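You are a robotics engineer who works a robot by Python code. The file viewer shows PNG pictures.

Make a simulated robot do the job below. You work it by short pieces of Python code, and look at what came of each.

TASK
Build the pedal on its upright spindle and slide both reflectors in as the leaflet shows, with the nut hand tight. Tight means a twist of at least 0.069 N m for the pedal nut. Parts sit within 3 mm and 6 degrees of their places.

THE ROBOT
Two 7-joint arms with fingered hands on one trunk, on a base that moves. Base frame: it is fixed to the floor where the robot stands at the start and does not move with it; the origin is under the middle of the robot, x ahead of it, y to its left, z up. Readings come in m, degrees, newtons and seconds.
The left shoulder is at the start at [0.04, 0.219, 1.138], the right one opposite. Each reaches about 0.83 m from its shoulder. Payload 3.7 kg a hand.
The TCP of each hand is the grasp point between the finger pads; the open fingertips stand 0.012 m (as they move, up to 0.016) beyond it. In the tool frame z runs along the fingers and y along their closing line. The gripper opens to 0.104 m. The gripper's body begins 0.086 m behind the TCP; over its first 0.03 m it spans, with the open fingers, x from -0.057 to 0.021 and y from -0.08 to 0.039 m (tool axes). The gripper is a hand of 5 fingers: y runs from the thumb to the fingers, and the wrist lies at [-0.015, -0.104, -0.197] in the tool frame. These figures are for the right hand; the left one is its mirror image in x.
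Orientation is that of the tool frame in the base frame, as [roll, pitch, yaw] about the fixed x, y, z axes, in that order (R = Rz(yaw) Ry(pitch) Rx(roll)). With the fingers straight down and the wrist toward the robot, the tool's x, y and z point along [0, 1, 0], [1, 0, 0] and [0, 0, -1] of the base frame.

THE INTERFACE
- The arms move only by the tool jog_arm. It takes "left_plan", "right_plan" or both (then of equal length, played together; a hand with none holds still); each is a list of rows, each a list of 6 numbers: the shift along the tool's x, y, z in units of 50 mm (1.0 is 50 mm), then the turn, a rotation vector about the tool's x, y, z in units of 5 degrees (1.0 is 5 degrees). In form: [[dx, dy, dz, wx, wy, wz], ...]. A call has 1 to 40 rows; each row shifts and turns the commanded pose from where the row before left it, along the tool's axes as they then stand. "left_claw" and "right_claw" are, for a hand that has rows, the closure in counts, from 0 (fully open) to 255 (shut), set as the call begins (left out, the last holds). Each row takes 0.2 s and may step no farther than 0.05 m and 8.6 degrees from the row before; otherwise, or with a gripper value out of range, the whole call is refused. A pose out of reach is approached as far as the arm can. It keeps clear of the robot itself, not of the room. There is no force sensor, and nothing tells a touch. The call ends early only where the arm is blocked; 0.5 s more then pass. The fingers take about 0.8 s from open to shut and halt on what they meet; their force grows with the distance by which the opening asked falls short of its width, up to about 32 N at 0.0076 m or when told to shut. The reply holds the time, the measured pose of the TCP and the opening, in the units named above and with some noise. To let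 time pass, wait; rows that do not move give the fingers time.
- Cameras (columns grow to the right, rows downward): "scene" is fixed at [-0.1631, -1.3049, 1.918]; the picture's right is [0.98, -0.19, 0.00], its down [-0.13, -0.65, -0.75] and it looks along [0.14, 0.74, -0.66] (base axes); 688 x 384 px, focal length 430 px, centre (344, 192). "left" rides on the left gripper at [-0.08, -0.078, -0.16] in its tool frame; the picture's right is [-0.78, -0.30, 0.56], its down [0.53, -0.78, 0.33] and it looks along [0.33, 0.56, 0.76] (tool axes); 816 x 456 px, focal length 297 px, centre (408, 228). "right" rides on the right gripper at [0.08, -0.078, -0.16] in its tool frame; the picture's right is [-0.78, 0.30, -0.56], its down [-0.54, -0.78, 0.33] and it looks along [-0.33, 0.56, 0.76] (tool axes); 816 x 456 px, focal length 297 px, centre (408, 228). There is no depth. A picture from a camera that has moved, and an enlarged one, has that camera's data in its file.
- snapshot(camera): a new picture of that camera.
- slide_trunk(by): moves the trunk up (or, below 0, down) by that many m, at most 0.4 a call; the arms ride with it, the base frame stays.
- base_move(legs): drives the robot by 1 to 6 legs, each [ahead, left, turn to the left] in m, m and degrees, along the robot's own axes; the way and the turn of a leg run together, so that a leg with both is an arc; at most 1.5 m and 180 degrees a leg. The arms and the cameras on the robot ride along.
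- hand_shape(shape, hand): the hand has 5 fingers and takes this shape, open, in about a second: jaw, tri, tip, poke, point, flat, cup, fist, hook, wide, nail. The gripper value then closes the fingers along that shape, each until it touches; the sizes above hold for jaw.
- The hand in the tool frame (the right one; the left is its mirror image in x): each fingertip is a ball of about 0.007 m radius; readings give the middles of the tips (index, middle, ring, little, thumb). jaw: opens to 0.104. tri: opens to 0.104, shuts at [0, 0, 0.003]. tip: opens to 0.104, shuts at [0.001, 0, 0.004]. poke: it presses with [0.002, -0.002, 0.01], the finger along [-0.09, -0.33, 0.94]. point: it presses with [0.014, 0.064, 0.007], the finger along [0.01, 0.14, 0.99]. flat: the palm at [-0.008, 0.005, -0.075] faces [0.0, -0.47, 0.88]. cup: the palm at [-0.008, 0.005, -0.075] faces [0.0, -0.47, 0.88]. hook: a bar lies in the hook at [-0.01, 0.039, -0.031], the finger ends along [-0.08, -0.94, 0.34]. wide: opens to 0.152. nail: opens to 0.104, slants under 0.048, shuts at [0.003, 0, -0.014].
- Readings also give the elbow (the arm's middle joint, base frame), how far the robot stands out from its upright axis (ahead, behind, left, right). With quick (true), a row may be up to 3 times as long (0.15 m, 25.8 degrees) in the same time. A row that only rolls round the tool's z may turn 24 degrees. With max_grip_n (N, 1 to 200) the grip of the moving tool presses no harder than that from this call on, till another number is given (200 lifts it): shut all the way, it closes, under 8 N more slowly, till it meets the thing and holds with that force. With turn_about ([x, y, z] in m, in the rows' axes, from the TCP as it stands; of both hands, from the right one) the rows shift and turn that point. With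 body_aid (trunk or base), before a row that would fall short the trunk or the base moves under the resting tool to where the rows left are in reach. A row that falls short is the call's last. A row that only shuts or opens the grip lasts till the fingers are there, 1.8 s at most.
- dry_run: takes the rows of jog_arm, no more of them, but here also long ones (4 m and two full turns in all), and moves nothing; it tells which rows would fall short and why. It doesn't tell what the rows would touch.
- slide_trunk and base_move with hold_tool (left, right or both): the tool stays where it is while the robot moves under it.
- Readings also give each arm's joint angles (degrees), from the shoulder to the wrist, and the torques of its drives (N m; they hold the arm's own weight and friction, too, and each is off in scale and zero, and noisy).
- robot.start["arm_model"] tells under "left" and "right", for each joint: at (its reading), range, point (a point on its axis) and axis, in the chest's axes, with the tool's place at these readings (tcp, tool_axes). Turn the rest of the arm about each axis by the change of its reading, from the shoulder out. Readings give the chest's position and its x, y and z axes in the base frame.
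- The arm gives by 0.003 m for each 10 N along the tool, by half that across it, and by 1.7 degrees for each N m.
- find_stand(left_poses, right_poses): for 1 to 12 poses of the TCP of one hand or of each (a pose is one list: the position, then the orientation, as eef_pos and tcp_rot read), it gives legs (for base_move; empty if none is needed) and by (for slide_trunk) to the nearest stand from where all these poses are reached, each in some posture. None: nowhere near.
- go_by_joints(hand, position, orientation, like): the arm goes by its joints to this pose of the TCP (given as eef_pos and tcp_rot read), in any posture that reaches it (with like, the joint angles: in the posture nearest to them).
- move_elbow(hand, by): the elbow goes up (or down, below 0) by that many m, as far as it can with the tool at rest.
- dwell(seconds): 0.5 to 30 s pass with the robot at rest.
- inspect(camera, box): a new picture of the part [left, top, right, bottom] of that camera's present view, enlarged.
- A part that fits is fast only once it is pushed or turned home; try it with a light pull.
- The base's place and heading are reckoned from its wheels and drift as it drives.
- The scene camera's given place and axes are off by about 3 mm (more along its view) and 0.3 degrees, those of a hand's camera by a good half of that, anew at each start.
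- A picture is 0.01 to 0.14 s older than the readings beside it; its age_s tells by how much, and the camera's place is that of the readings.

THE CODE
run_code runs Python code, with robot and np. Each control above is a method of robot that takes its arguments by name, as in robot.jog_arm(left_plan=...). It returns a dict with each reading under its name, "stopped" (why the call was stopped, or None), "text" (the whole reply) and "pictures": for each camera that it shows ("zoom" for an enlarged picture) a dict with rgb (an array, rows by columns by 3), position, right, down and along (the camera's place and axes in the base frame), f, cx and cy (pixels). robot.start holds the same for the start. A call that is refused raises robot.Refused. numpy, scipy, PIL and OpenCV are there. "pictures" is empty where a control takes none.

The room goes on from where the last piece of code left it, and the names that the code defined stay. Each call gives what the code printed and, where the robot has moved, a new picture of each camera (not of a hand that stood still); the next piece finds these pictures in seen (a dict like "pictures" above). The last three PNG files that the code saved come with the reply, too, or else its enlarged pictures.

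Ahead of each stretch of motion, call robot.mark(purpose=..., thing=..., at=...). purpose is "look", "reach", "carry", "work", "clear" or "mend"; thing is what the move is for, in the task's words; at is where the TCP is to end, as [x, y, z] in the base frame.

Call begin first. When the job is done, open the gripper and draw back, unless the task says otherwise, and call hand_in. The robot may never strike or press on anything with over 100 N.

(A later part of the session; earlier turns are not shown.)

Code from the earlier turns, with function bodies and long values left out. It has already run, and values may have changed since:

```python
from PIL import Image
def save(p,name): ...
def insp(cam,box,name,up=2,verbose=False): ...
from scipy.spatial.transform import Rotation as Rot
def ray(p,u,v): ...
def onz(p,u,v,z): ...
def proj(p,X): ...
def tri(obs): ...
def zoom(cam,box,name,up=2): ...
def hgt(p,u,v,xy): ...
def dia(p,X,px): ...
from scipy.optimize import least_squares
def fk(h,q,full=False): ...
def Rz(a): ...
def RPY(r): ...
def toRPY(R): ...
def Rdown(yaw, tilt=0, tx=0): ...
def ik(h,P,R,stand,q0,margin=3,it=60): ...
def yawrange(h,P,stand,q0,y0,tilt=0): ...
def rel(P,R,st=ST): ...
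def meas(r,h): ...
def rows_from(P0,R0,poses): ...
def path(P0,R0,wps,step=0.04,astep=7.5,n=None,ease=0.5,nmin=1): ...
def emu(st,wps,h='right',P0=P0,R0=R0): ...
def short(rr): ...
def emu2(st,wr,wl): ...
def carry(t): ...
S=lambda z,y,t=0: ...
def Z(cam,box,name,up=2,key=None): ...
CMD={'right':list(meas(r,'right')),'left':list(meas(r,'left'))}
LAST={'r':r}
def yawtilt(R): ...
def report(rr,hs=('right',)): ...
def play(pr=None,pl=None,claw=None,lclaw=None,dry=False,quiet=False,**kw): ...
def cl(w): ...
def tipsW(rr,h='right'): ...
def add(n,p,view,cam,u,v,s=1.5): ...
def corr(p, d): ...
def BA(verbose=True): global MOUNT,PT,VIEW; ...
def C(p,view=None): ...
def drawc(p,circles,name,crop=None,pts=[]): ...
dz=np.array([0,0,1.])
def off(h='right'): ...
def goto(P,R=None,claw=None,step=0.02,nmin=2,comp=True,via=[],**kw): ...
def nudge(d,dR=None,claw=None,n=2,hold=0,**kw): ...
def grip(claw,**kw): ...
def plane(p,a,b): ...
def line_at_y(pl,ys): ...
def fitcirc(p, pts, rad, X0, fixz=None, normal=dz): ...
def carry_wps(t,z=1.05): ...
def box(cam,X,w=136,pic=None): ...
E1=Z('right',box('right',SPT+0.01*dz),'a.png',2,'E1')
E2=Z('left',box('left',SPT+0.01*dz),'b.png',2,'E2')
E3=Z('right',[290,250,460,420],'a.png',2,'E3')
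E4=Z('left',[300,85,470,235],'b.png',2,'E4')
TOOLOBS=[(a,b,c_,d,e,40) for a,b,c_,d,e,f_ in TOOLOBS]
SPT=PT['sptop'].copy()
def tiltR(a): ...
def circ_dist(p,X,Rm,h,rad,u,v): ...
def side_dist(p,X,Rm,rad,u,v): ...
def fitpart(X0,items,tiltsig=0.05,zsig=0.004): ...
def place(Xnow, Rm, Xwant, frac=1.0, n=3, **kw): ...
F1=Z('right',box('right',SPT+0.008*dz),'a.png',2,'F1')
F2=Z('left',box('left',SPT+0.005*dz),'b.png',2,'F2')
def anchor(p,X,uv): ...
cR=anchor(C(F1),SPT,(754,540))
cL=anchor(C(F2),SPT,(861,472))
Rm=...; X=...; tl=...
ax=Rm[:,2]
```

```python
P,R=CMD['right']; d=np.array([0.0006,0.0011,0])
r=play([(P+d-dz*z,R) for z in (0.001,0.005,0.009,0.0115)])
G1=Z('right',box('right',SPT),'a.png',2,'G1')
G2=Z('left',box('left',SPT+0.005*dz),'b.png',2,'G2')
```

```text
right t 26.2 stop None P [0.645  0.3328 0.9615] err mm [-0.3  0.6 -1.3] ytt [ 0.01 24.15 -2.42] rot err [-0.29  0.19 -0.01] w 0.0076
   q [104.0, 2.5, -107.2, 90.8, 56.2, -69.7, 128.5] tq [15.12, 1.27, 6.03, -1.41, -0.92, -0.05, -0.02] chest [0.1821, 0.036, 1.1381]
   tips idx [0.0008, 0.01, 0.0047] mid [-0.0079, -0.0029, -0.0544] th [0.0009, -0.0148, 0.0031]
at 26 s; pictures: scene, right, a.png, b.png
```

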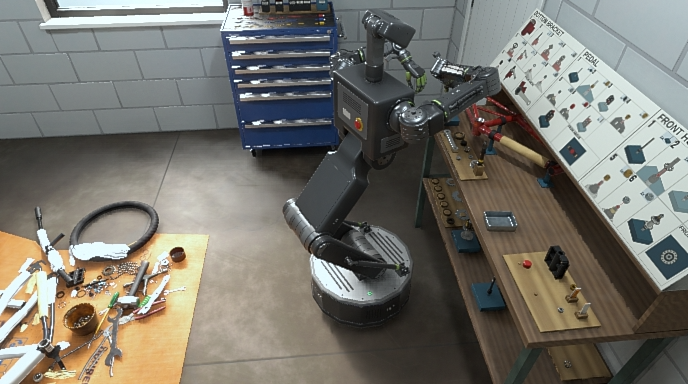

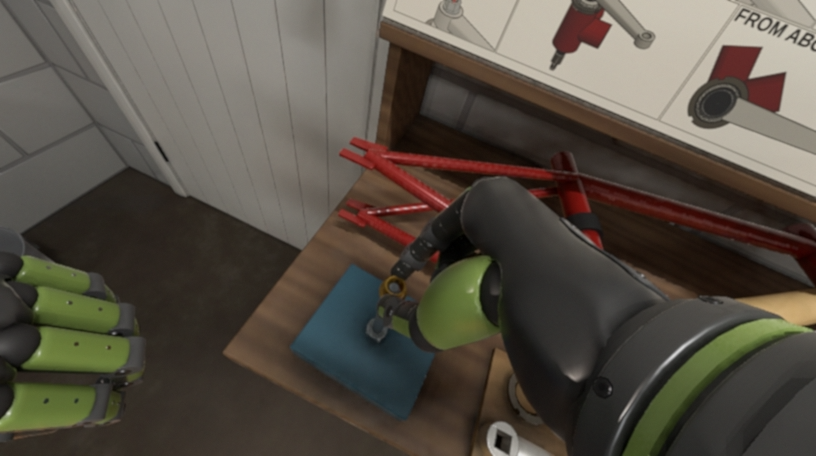

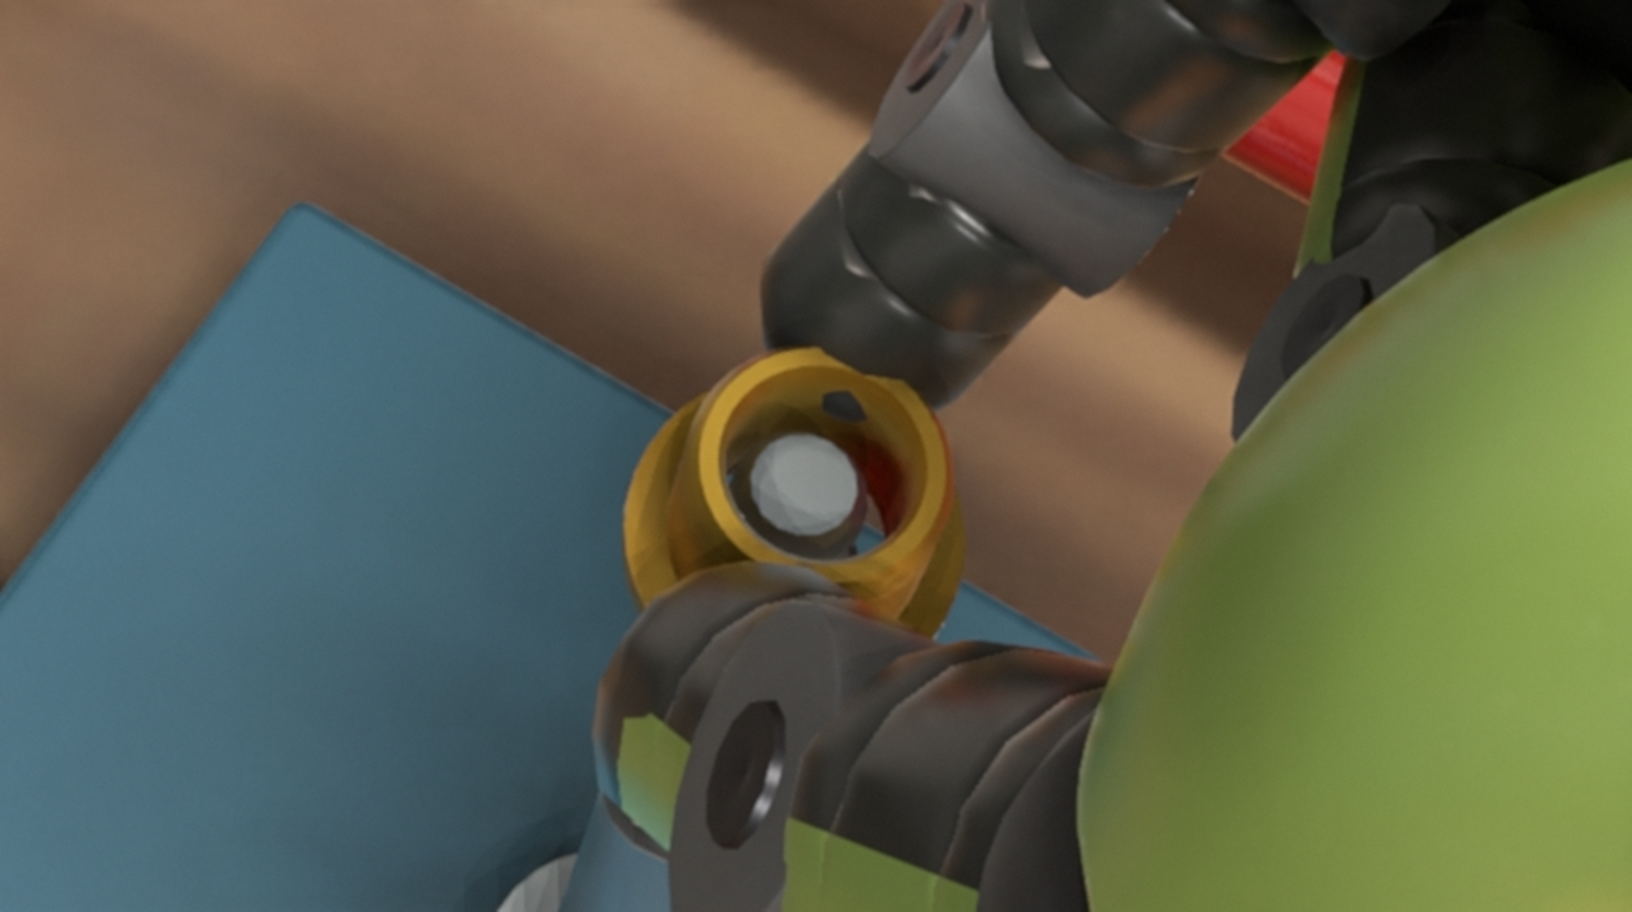

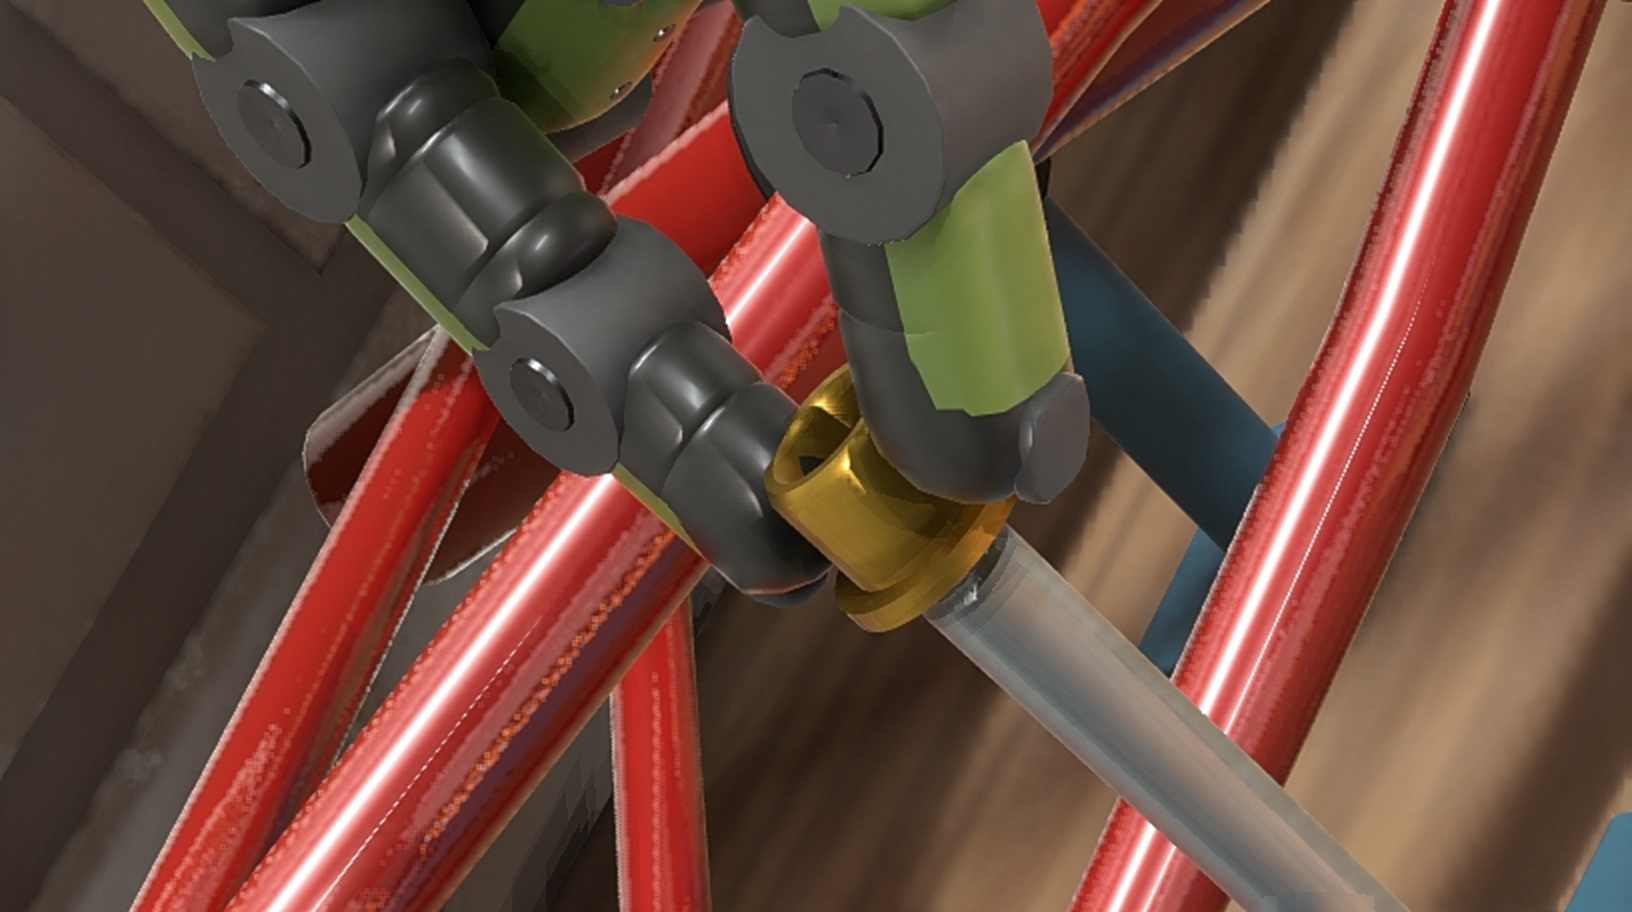

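```python
cR=anchor(C(G1),SPT,(805,484)); cL=anchor(C(G2),SPT,(861,472))
X,Rm,tl=fitpart(SPT-0.008*dz,[(cR,'c',0.0118,0.0057,[(719,459),(744,393),(804,366),(927,474),(897,536),(838,560),(757,536)]),
  (cR,'c',0.002,0.0098,[(639,462),(624,517),(632,584),(965,552),(947,617)]),
  (cL,'c',0.0,0.0097,[(873,632),(910,620),(950,586),(992,538)]),
  (cL,'s',0.0072,[(785,520),(830,561)]),(cL,'c',0.0118,0.0068,[(765,480),(779,442),(811,396)])])
print('bush bottom - tip',(X-SPT)*1000,'tilt',tl)
```

```text
anchor shift mm [0.39 0.76 0.17]
anchor shift mm [-0.13  0.09 -0.5 ]
fit res [-0.1  1.4  0.   2.2  1.5 -0.3  0.6 -0.8  0.2  2.5  0.3  1.2 -0.1  0.4 -0.9  1.   2.   2.4 -0.3 -0.1  1.3]
bush bottom - tip [-0.2875 -0.5304 -7.5329] tilt [-0.6474 -0.3461]
at 26 s; pictures: none, as the robot has not moved
```

```python
P,R=CMD['right']; d=np.array([0.0003,0.0005,0])
r=play([(P+d-dz*z,R) for z in (0.001,0.004,0.008,0.014,0.022,0.031,0.04)])
G3=Z('left',box('left',SPT-0.04*dz,250),'b.png',1.5,'G3')
```

```text
right t 27.9 stop None P [0.645  0.3329 0.9218] err mm [-0.6  0.2 -1. ] ytt [ 0.15 24.35 -2.33] rot err [-0.1   0.29  0.13] w 0.0079
   q [99.6, 1.6, -110.2, 90.0, 51.1, -68.1, 131.8] tq [14.91, 1.61, 5.65, -0.94, -0.82, -0.16, -0.03] chest [0.1825, 0.0358, 1.1411]
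   tips idx [0.0008, 0.01, 0.0047] mid [-0.0079, -0.0029, -0.0544] th [0.0009, -0.0148, 0.0031]
at 28 s; pictures: scene, right, b.png
```

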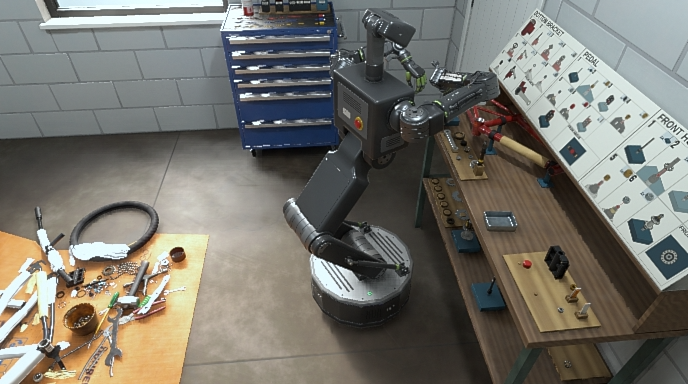

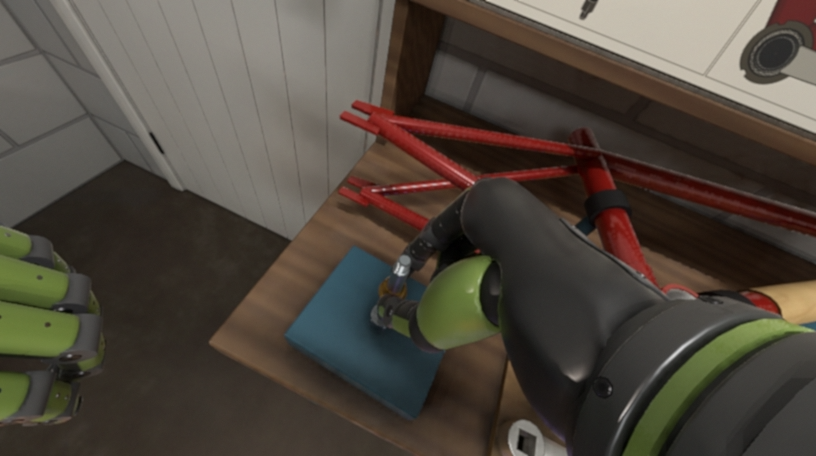

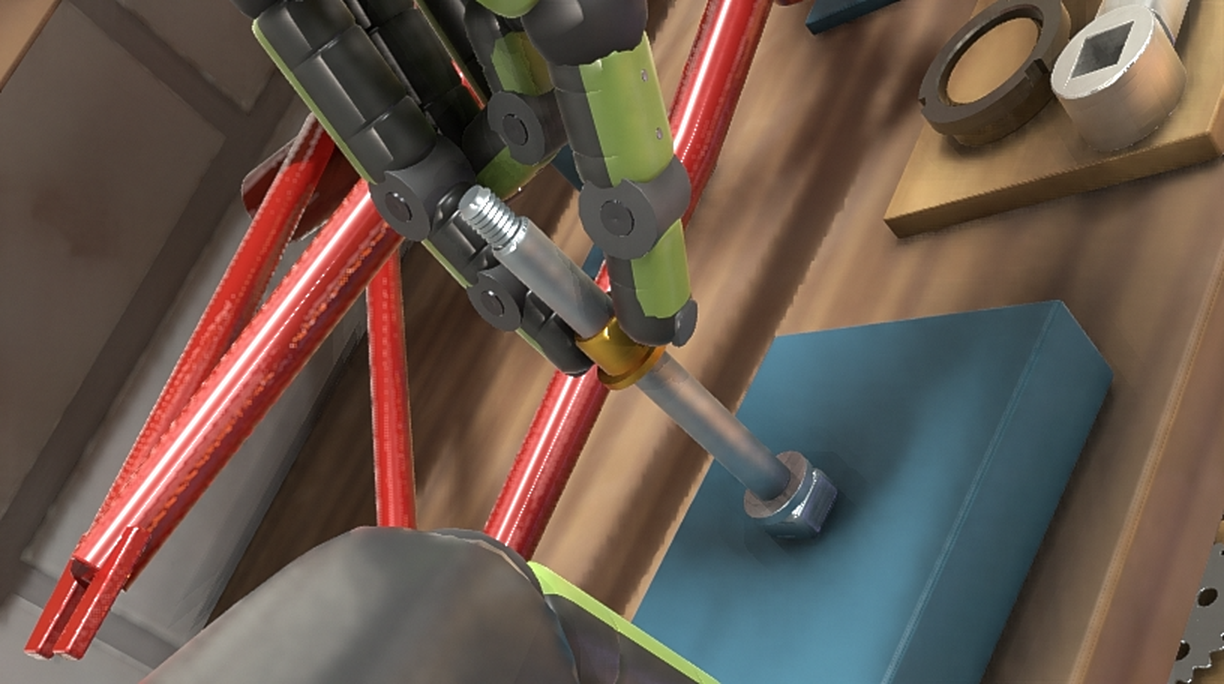

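```python
P,R=CMD['right']
r=play([(P-dz*z,R) for z in (0.007,0.018,0.029,0.038,0.044,0.047,0.0485)])
G4=Z('left',box('left',PT['collar']+0.008*dz),'b.png',1.5,'G4')
```

```text
right t 29.6 stop None P [0.6443 0.333  0.8753] err mm [-1.3  0.3  1. ] ytt [ 0.15 24.35 -2.33] rot err [-0.1   0.29  0.13] w 0.0086
   q [94.6, 0.4, -113.5, 87.9, 45.7, -66.1, 135.0] tq [14.83, 0.33, 5.43, -1.02, -0.76, -0.23, -0.05] chest [0.1824, 0.0358, 1.1412]
   tips idx [0.0015, 0.01, 0.004] mid [-0.0079, -0.0029, -0.0544] th [0.0009, -0.0148, 0.0031]
at 30 s; pictures: scene, right, b.png
```

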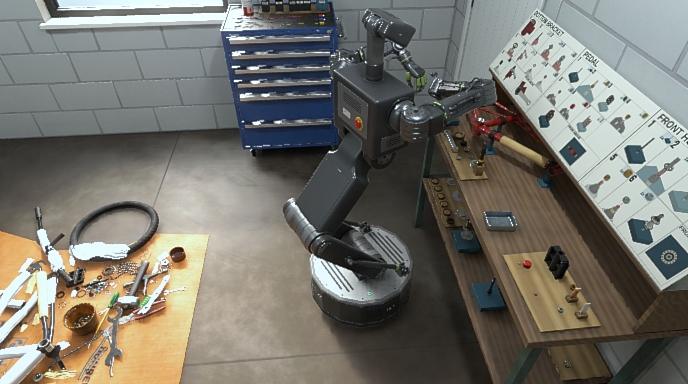

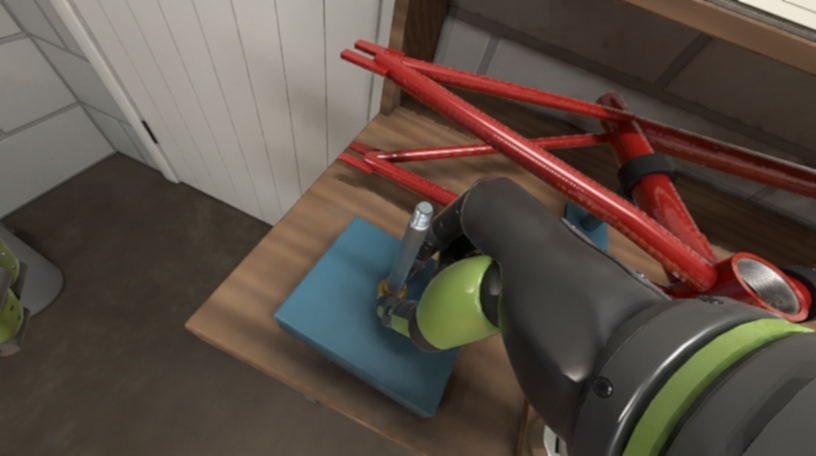

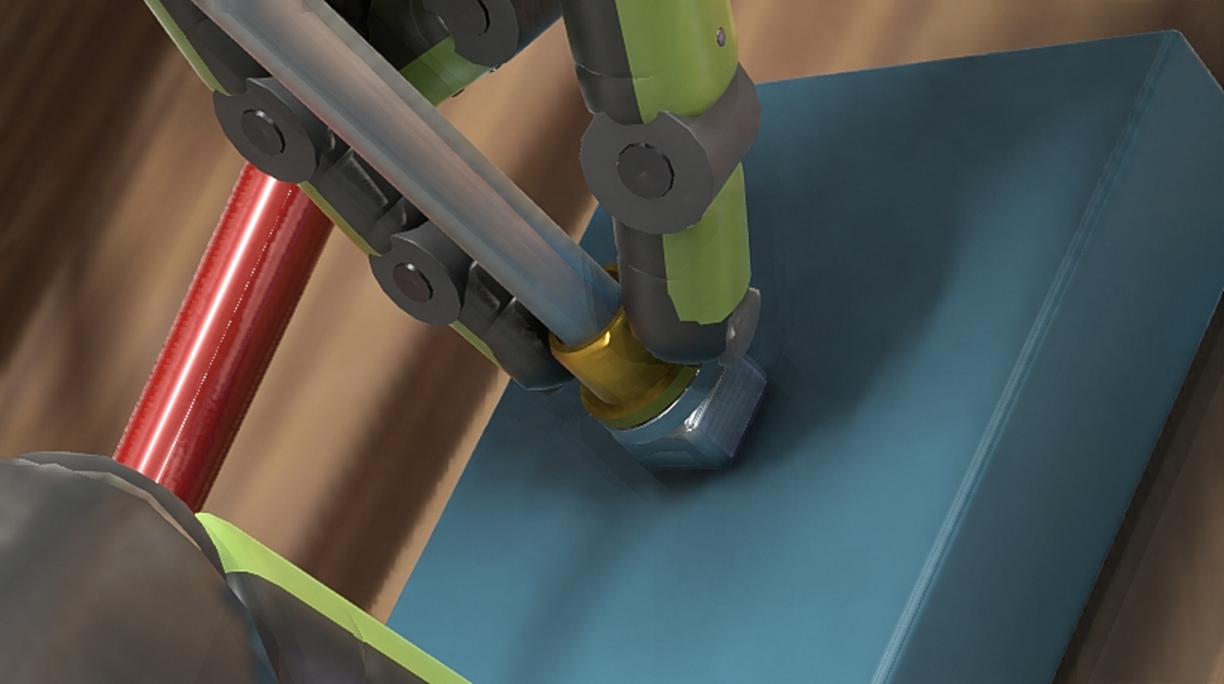

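```python
P,R=CMD['right']
BODY=PT['bore'].copy()
robot.mark(purpose='clear',thing='lower bush',at=(P+[0,-0.04,0.11]).tolist())
def back_wps(z=1.05,t=0): return carry_wps(t,z)[::-1]
Rg=Rdown(-8,0)
w=[(P+[0,-0.012,0.03],R),(P+[0,-0.045,0.11],Rdown(0,20)),((0.665,0.12,1.045),Rdown(5,10)),((0.69,-0.10,1.05),Rdown(-2,0)),((0.68,-0.30,1.04),Rdown(-10,0)),((0.66,-0.48,1.0),Rg),((BODY[0],BODY[1]+0.002,0.945),Rg)]
pr=path(P,R,w,step=0.045)
if play(pr+[(BODY-0.015*dz,Rg)],dry=True):
    r=play([(P,R)]+pr[:4],claw=cl(0.034),quiet=True)
    robot.mark(purpose='reach',thing='pedal body',at=[0.65,-0.585,0.895])
    r=play(pr[4:])
    r=robot.hand_shape(shape='tri',hand='right'); LAST['r']=r; report(r); print(r['right_fingertips'])
    H1=Z('right',box('right',BODY-0.02*dz,230),'a.png',2,'H1')
    H2=Z('left',box('left',PT['collar']+0.008*dz),'b.png',1.5,'H2')
```

```text
dry: every row is in reach
right t 37.1 stop None P [ 0.6495 -0.581   0.9457] err mm [-0.8  2.4  0.7] ytt [-8.   0.   0.3] rot err [0.04 0.3  0.  ] w 0.0314
   q [138.3, 121.1, -100.5, 80.8, 68.9, -80.5, -14.8] tq [-0.38, -12.23, 5.32, 3.55, 0.14, 0.76, 0.0] chest [0.1819, 0.0317, 1.1384]
   tips idx [-0.0005, 0.0249, 0.004] mid [-0.0087, -0.0045, -0.0471] th [0.0001, -0.0248, 0.0029]
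right t 38.0 stop None P [ 0.6495 -0.581   0.9456] err mm [-0.8  2.4  0.6] ytt [-8.   0.   0.4] rot err [0.06 0.4  0.  ] w 0.0921
   q [138.3, 121.1, -100.5, 80.8, 68.9, -80.5, -14.8] tq [0.14, -12.87, 5.5, 3.42, 0.19, 0.75, -0.03] chest [0.1819, 0.0317, 1.1384]
   tips idx [0.0078, 0.0572, 0.0036] mid [-0.0089, 0.0538, 0.0035] th [0.0004, -0.0589, 0.0017]
[[0.0078, 0.0572, 0.0036], [-0.0089, 0.0538, 0.0035], [-0.0253, -0.0071, -0.0563], [-0.0357, -0.0077, -0.0612], [0.0004, -0.0589, 0.0017]]
at 41 s; pictures: scene, right, a.png, b.png
```

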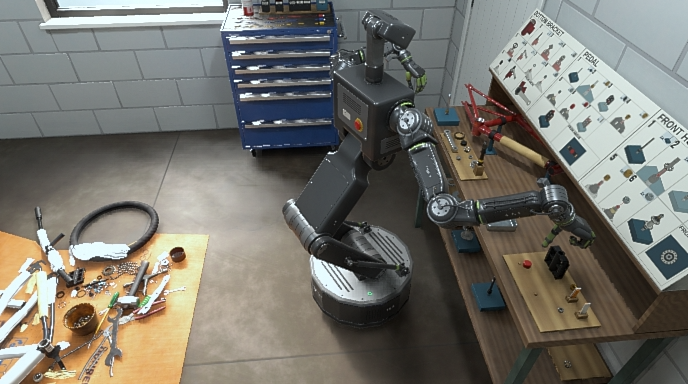

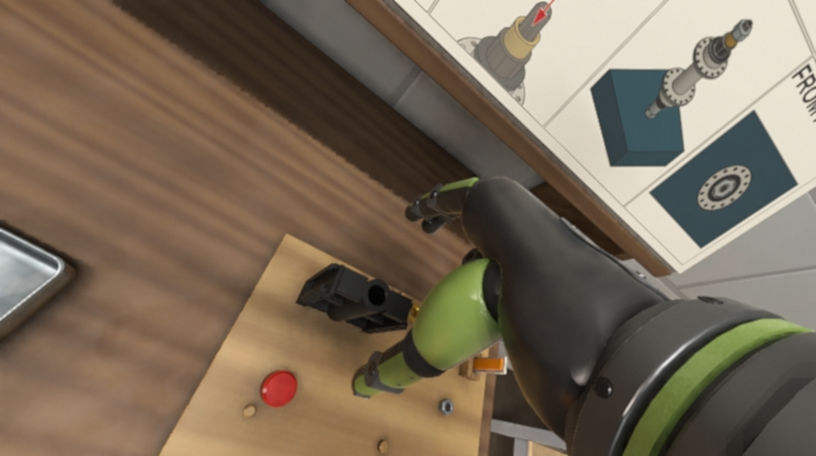

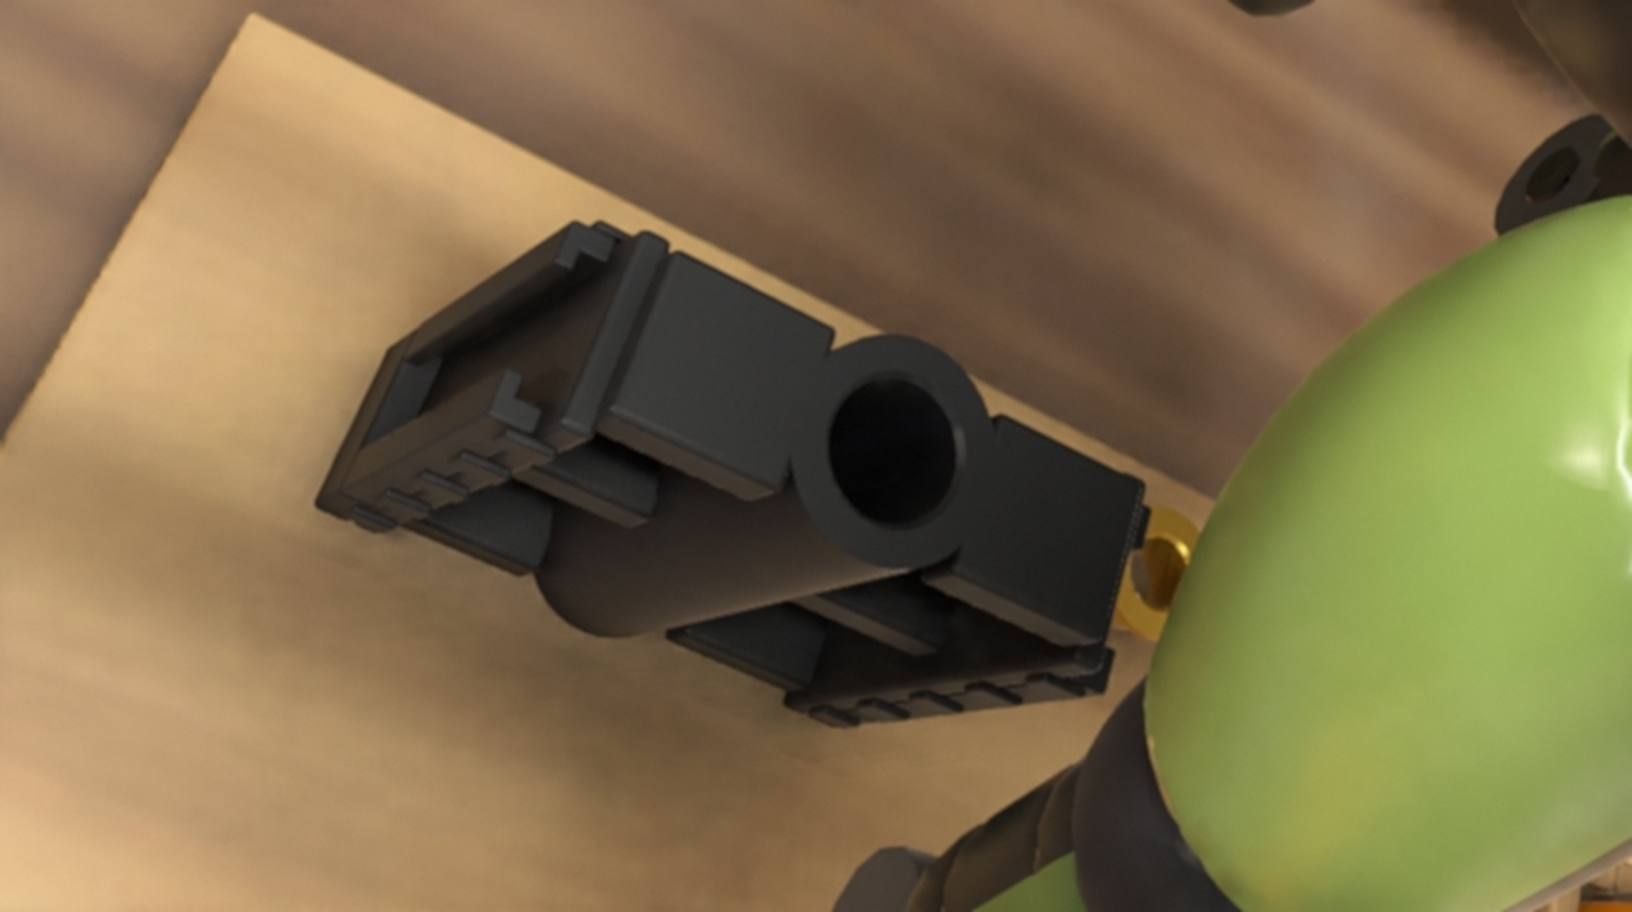

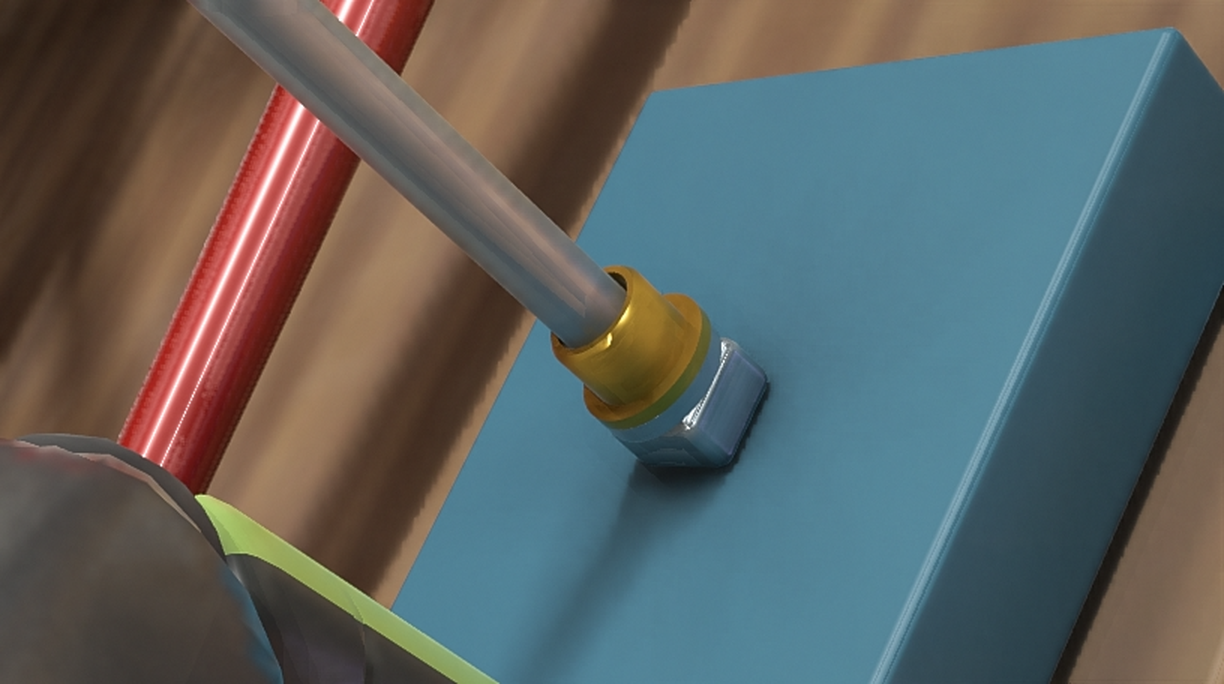

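```python
H3=Z('right',[230,330,520,456],'a.png',2,'H3')
H4=Z('right',[275,250,411,326],'b.png',2,'H4')
im=H4['rgb'].astype(float); Image.fromarray(np.clip(255*(im/140)**0.7,0,255).astype(np.uint8)).save('b.png')
H5=Z('scene',[535,240,599,290],None,2,'H5')
im=H5['rgb'].astype(float); Image.fromarray(np.clip(255*(im/140)**0.7,0,255).astype(np.uint8)).save('c.png')
```

```text
at 47 s; pictures: a.png, b.png, c.png
```

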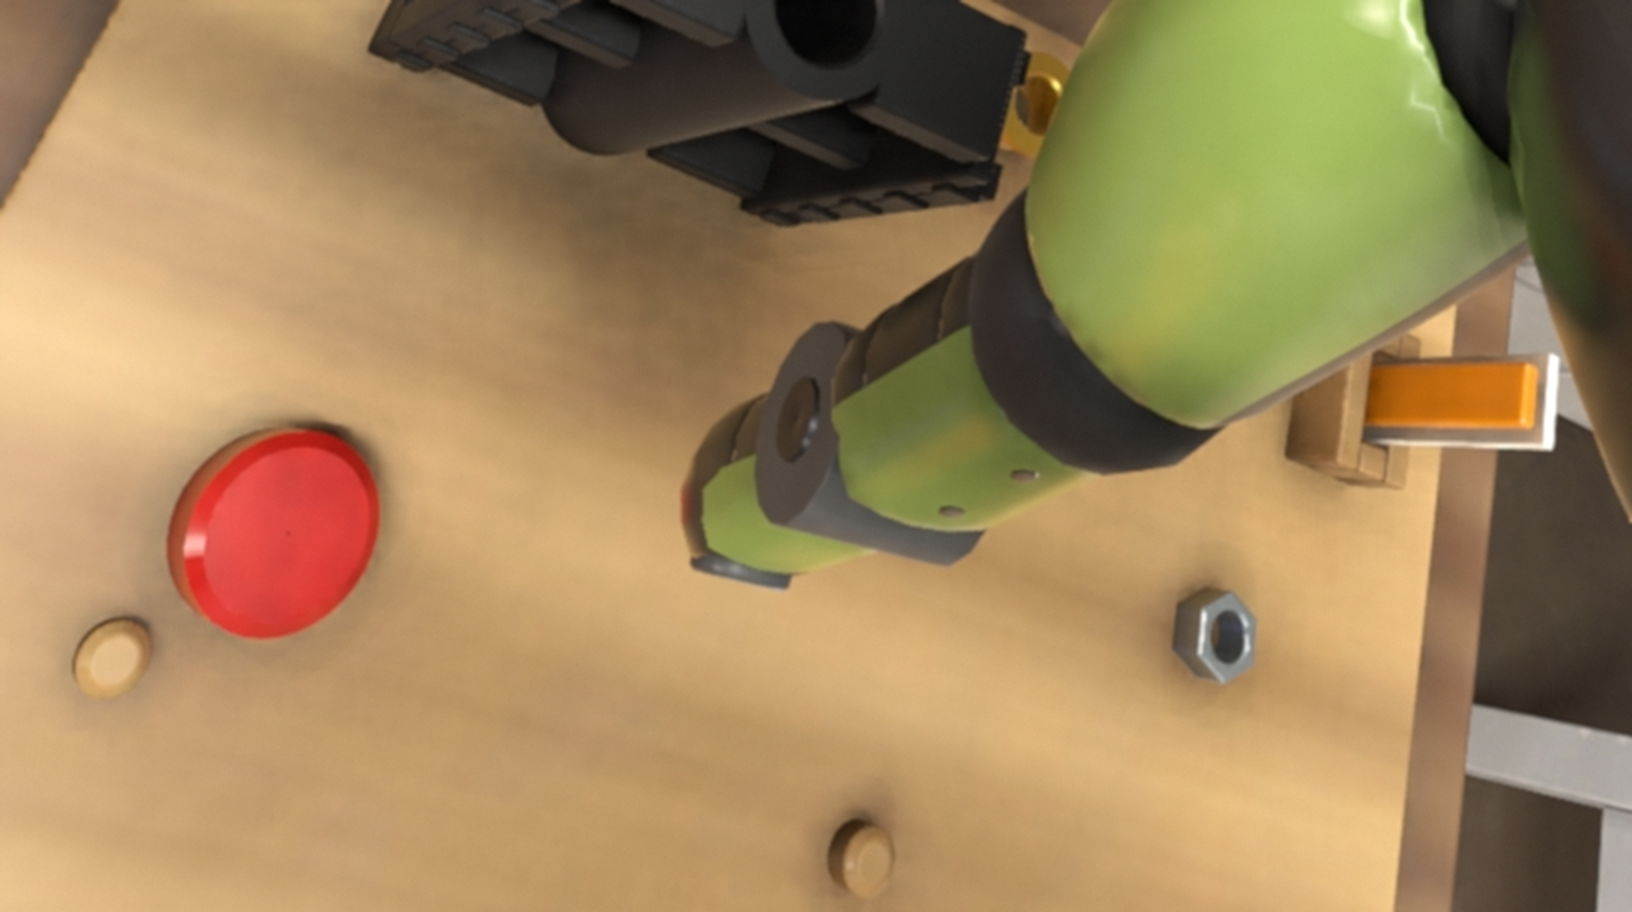

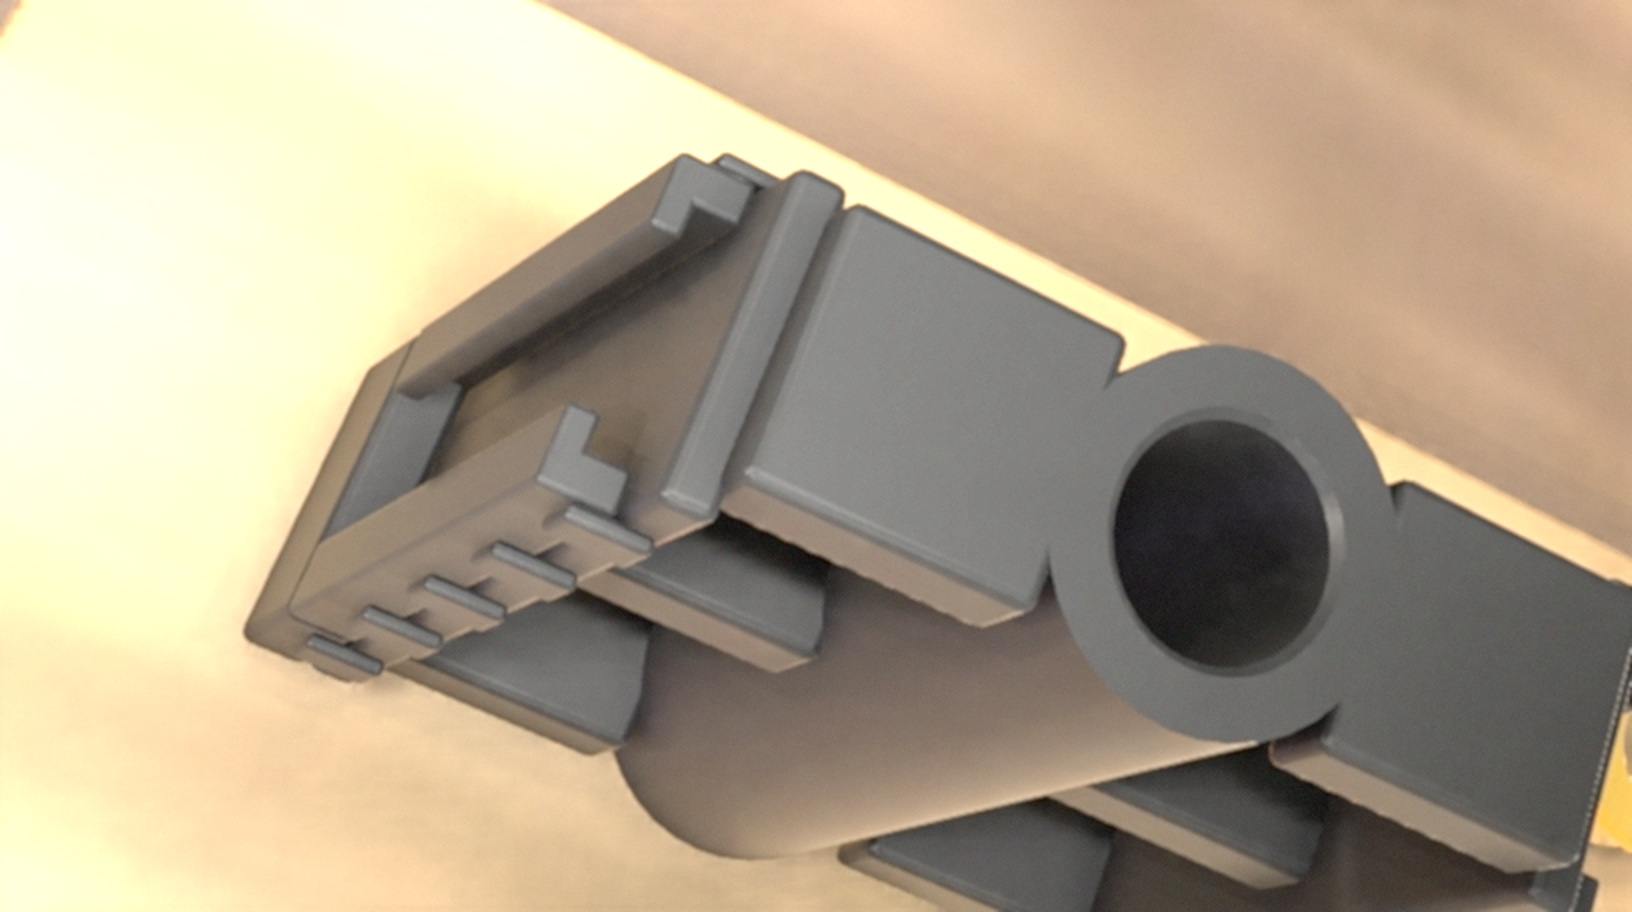

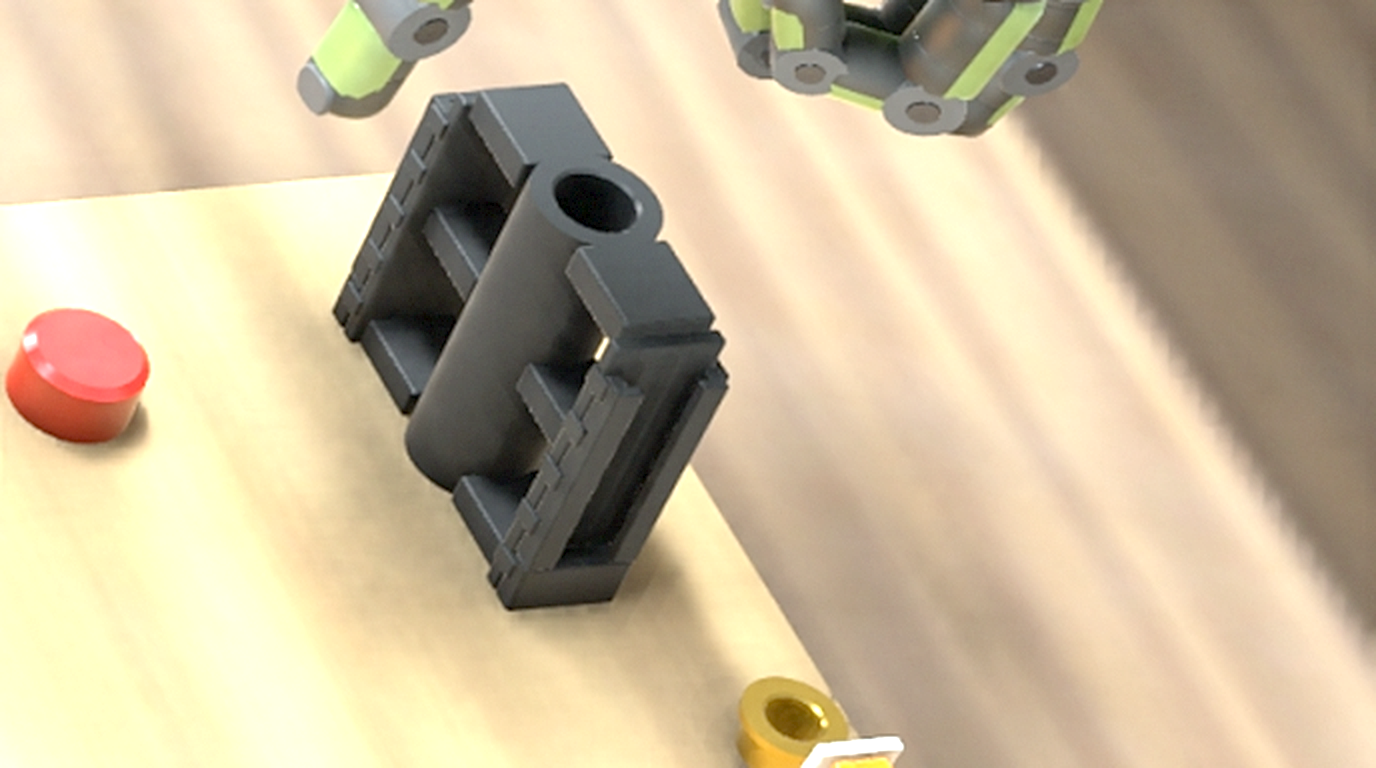

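```python
for n,(p,u,v) in {'bore':(H4,1226,541),'cornerFL':(H1,251,13),'cap':(H3,288,534),'peg1':(H3,111,658),'peg2':(H3,875,860),'nut':(H3,1229,636),'r2a':(H3,1553,355),'r2b':(H3,1548,449)}.items(): add(n,p,'H','right',u,v)
BA()
c=C(H4,'H'); B0=PT['bore']; zt=B0[2]
pa=[onz(c,*q,zt) for q in [(750,470),(861,208),(1124,338),(1325,740),(1578,860),(1405,483)]]
ub=(pa[0]-pa[4]); ub/=np.linalg.norm(ub); vb=np.cross(ub,dz); print('long axis bearing',np.degrees(np.arctan2(ub[1],ub[0])))
def bl(X): return np.round([(X-B0)@ub*1000,(X-B0)@vb*1000,(X[2]-zt)*1000],1)
print([bl(x) for x in pa])
print('barrel',[bl(onz(c,*q,zt)) for q in [(1220,345),(1245,741),(1050,540),(1115,540),(1330,545),(1346,545)]])
for dzz in (0,0.002,0.004):
    print('plate top',dzz,[bl(onz(c,*q,zt-dzz)) for q in [(663,492),(800,172),(843,192),(716,515)]])
for dzz in (0.008,0.010,0.012,0.014):
    print('rail top',dzz,[bl(onz(c,*q,zt-dzz)) for q in [(537,478),(568,405),(598,415),(583,454),(628,473),(618,512),(683,155),(653,220),(678,235),(693,206),(738,222)]])
for dzz in (0.068,0.070,0.072):
    print('stop',dzz,[bl(onz(c,*q,zt-dzz)) for q in [(395,392),(461,384),(418,398)]])
```

```text
blk1 [0.7017 0.3844 0.8482] [1.  0.5 0.5]
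blk2 [0.6809 0.268  0.8481] [0.2 0.5 0.7 0.2]
blk3 [0.5844 0.2855 0.8481] [1.  0.2 0.3 1.1 0.5]
blk4 [0.6049 0.4016 0.8477] [0.6 0.  0.1 0.6]
bore [ 0.6497 -0.5859  0.9064] [0.5 0.4 0.7 0.5 0.4]
bush1 [ 0.5661 -0.621   0.8384] [0.3 0.5 0.6 0.2]
bush2 [ 0.6682 -0.6653  0.8379] [0.3 0.2 0.2 0.1]
cap [ 0.5755 -0.5561  0.842 ] [0.9 1.5 0.9 1.6 1. ]
collar [0.643  0.3348 0.8615] [1.5 0.2 1.5 1.4 0.3]
cornerFL [ 0.7005 -0.5149  0.8252] [0.7 0.1 0.6 0.2]
cornerFR [ 0.6765 -0.7941  0.8254] [1.5 0.9 0.4 1.3]
cornerNR [ 0.4982 -0.7793  0.8253] [0.1 0.1]
h1 [ 0.6265 -0.6912  0.8273] [0.3 0.9 0.9 1.3]
h2 [ 0.6216 -0.746   0.8276] [0.6 0.5 0.4 0.6]
nut [ 0.5884 -0.7289  0.8345] [1.2 0.5 0.6]
peg1 [ 0.5577 -0.5427  0.8295] [0.7 0.8 0.3 1.1 1.5]
peg2 [ 0.5475 -0.6629  0.8325] [1.7 1.  1.9]
r1a [ 0.6473 -0.7023  0.8865] [0.3 1.2 0.6 0.5]
r1b [ 0.6322 -0.7005  0.8863] [0.6 0.6 1.4 0.6]
r2a [ 0.643  -0.7554  0.8859] [1.5 2.2 1.3 1.7]
r2b [ 0.6275 -0.7538  0.8863] [1.2 1.4 0.4 1.5]
sptop [0.6432 0.3348 0.9561] [0.5 0.6 1.1 0.5]
right [ 1.43 -2.22 -2.13] [-0.14  0.04  0.16]
left [-0.52  0.13  2.88] [-0.04 -0.01 -0.02]
scene [ 3.43  4.04 -3.66] [ 0.   -0.24  0.01]
A [-0.36 -0.05 -0.19] [-0.03 -0.04  0.03]
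B [ 0.81  0.37 -0.06] [-0.02  0.04 -0.06]
C [-0.21 -0.26  0.21] [ 0.01 -0.01  0.01]
E [-0.14  0.   -0.19] [-0.01 -0.01  0.03]
H [ 0.01 -0.31 -0.02] [0.01 0.03 0.03]
L1 [-0.15  0.11 -0.  ] [-0.01 -0.02 -0.01]
L2 [ 0.08 -0.1  -0.32] [ 0.01  0.01 -0.  ]
L3 [0.01 0.01 0.68] [-0.02  0.    0.  ]
tool res [ 0.1193 -0.0329  0.4776  0.604  -0.3282 -0.8547]
long axis bearing 84.94799786772572
[array([30.5, -8.9,  0. ]), array([30.4,  8.8,  0. ]), array([11.2,  9. ,  0. ]), array([-10.8,  -8.9,   0. ]), array([-31. ,  -8.9,   0. ]), array([-10.9,   8.9,   0. ])]
barrel [array([ 4.8, 11.5,  0. ]), array([ -5.5, -11.1,   0. ]), array([11.2, -4.9,  0. ]), array([ 7.2, -3.1,  0. ]), array([-7. ,  2.8,  0. ]), array([-8.1,  3.3,  0. ])]
plate top 0 [array([ 34.8, -12.3,   0. ]), array([34.8,  9.1,  0. ]), array([31.8,  9.2,  0. ]), array([ 31.4, -12.2,   0. ])]
plate top 0.002 [array([ 34.3, -11.7,  -2. ]), array([34.3,  9.9, -2. ]), array([31.3, 10. , -2. ]), array([ 30.8, -11.6,  -2. ])]
plate top 0.004 [array([ 33.8, -11.1,  -4. ]), array([33.8, 10.7, -4. ]), array([30.7, 10.8, -4. ]), array([ 30.3, -11. ,  -4. ])]
rail top 0.008 [array([ 40.1, -12.2,  -8. ]), array([40.2, -7.5, -8. ]), array([38.3, -7.3, -8. ]), array([38.1, -9.8, -8. ]), array([35.2, -9.7, -8. ]), array([ 34.8, -12.1,  -8. ]), array([40. ,  9.8, -8. ]), array([40.1,  5.2, -8. ]), array([38.3,  5. , -8. ]), array([38.2,  7.1, -8. ]), array([35.1,  7.5, -8. ])]
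rail top 0.01 [array([ 39.6, -11.7, -10. ]), array([ 39.7,  -6.9, -10. ]), array([ 37.8,  -6.7, -10. ]), array([ 37.7,  -9.2, -10. ]), array([ 34.7,  -9.1, -10. ]), array([ 34.3, -11.5, -10. ]), array([ 39.6,  10.6, -10. ]), array([ 39.6,   5.9, -10. ]), array([ 37.8,   5.7, -10. ]), array([ 37.7,   7.9, -10. ]), array([ 34.6,   8.3, -10. ])]
rail top 0.012 [array([ 39.2, -11.1, -12. ]), array([ 39.3,  -6.3, -12. ]), array([ 37.3,  -6. , -12. ]), array([ 37.2,  -8.6, -12. ]), array([ 34.2,  -8.5, -12. ]), array([ 33.8, -10.9, -12. ]), array([ 39.1,  11.4, -12. ]), array([ 39.2,   6.6, -12. ]), array([ 37.3,   6.5, -12. ]), array([ 37.2,   8.6, -12. ]), array([ 34.1,   9. , -12. ])]
rail top 0.014 [array([ 38.7, -10.5, -14. ]), array([ 38.8,  -5.7, -14. ]), array([ 36.9,  -5.4, -14. ]), array([ 36.7,  -8. , -14. ]), array([ 33.7,  -7.9, -14. ]), array([ 33.3, -10.3, -14. ]), array([ 38.7,  12.2, -14. ]), array([ 38.7,   7.4, -14. ]), array([ 36.9,   7.2, -14. ]), array([ 36.7,   9.4, -14. ]), array([ 33.6,   9.8, -14. ])]
stop 0.068 [array([ 38.9,   6.5, -68. ]), array([ 34.7,   9.1, -68. ]), array([ 37.1,   6.8, -68. ])]
stop 0.07 [array([ 38.5,   7.1, -70. ]), array([ 34.3,   9.7, -70. ]), array([ 36.8,   7.4, -70. ])]
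stop 0.072 [array([ 38.2,   7.7, -72. ]), array([ 33.9,  10.3, -72. ]), array([ 36.4,   8. , -72. ])]
at 47 s; pictures: none, as the robot has not moved
```

```python
Rg=Rdown(-5,0)
tg=np.array([B0[0],B0[1],0.8965])-Rg@np.array([-0.0005,0.0,0])
robot.mark(purpose='reach',thing='pedal body',at=tg.tolist())
o=np.array([-0.0005,0.0012,0.0004])
r=goto(tg-o,Rg,claw=cl(0.044),comp=False,step=0.014)
I1=Z('right',box('right',B0-0.01*dz,170),'a.png',2,'I1')
c=C(I1); print(proj(c,B0)); tw=tipsW(r); print(tw[[0,1,4]]-B0)
```

```text
right t 48.6 stop None P [ 0.6503 -0.5873  0.896 ] err mm [ 0.1 -0.7 -0.1] ytt [-4.9  0.2  0.3] rot err [0.23 0.28 0.1 ] w 0.0427
   q [139.2, 123.4, -107.0, 77.0, 71.8, -73.6, -21.3] tq [0.09, -12.35, 5.72, 3.83, 0.21, 0.71, 0.01] chest [0.1819, 0.0317, 1.1384]
   tips idx [0.0084, 0.0266, 0.0039] mid [-0.0095, 0.0276, 0.004] th [0.0003, -0.0287, 0.0035]
[876.3302 450.6174]
[[ 0.0278  0.0047 -0.0144]
 [ 0.0273 -0.0132 -0.0145]
 [-0.028   0.0014 -0.0137]]
at 49 s; pictures: scene, right, a.png
```

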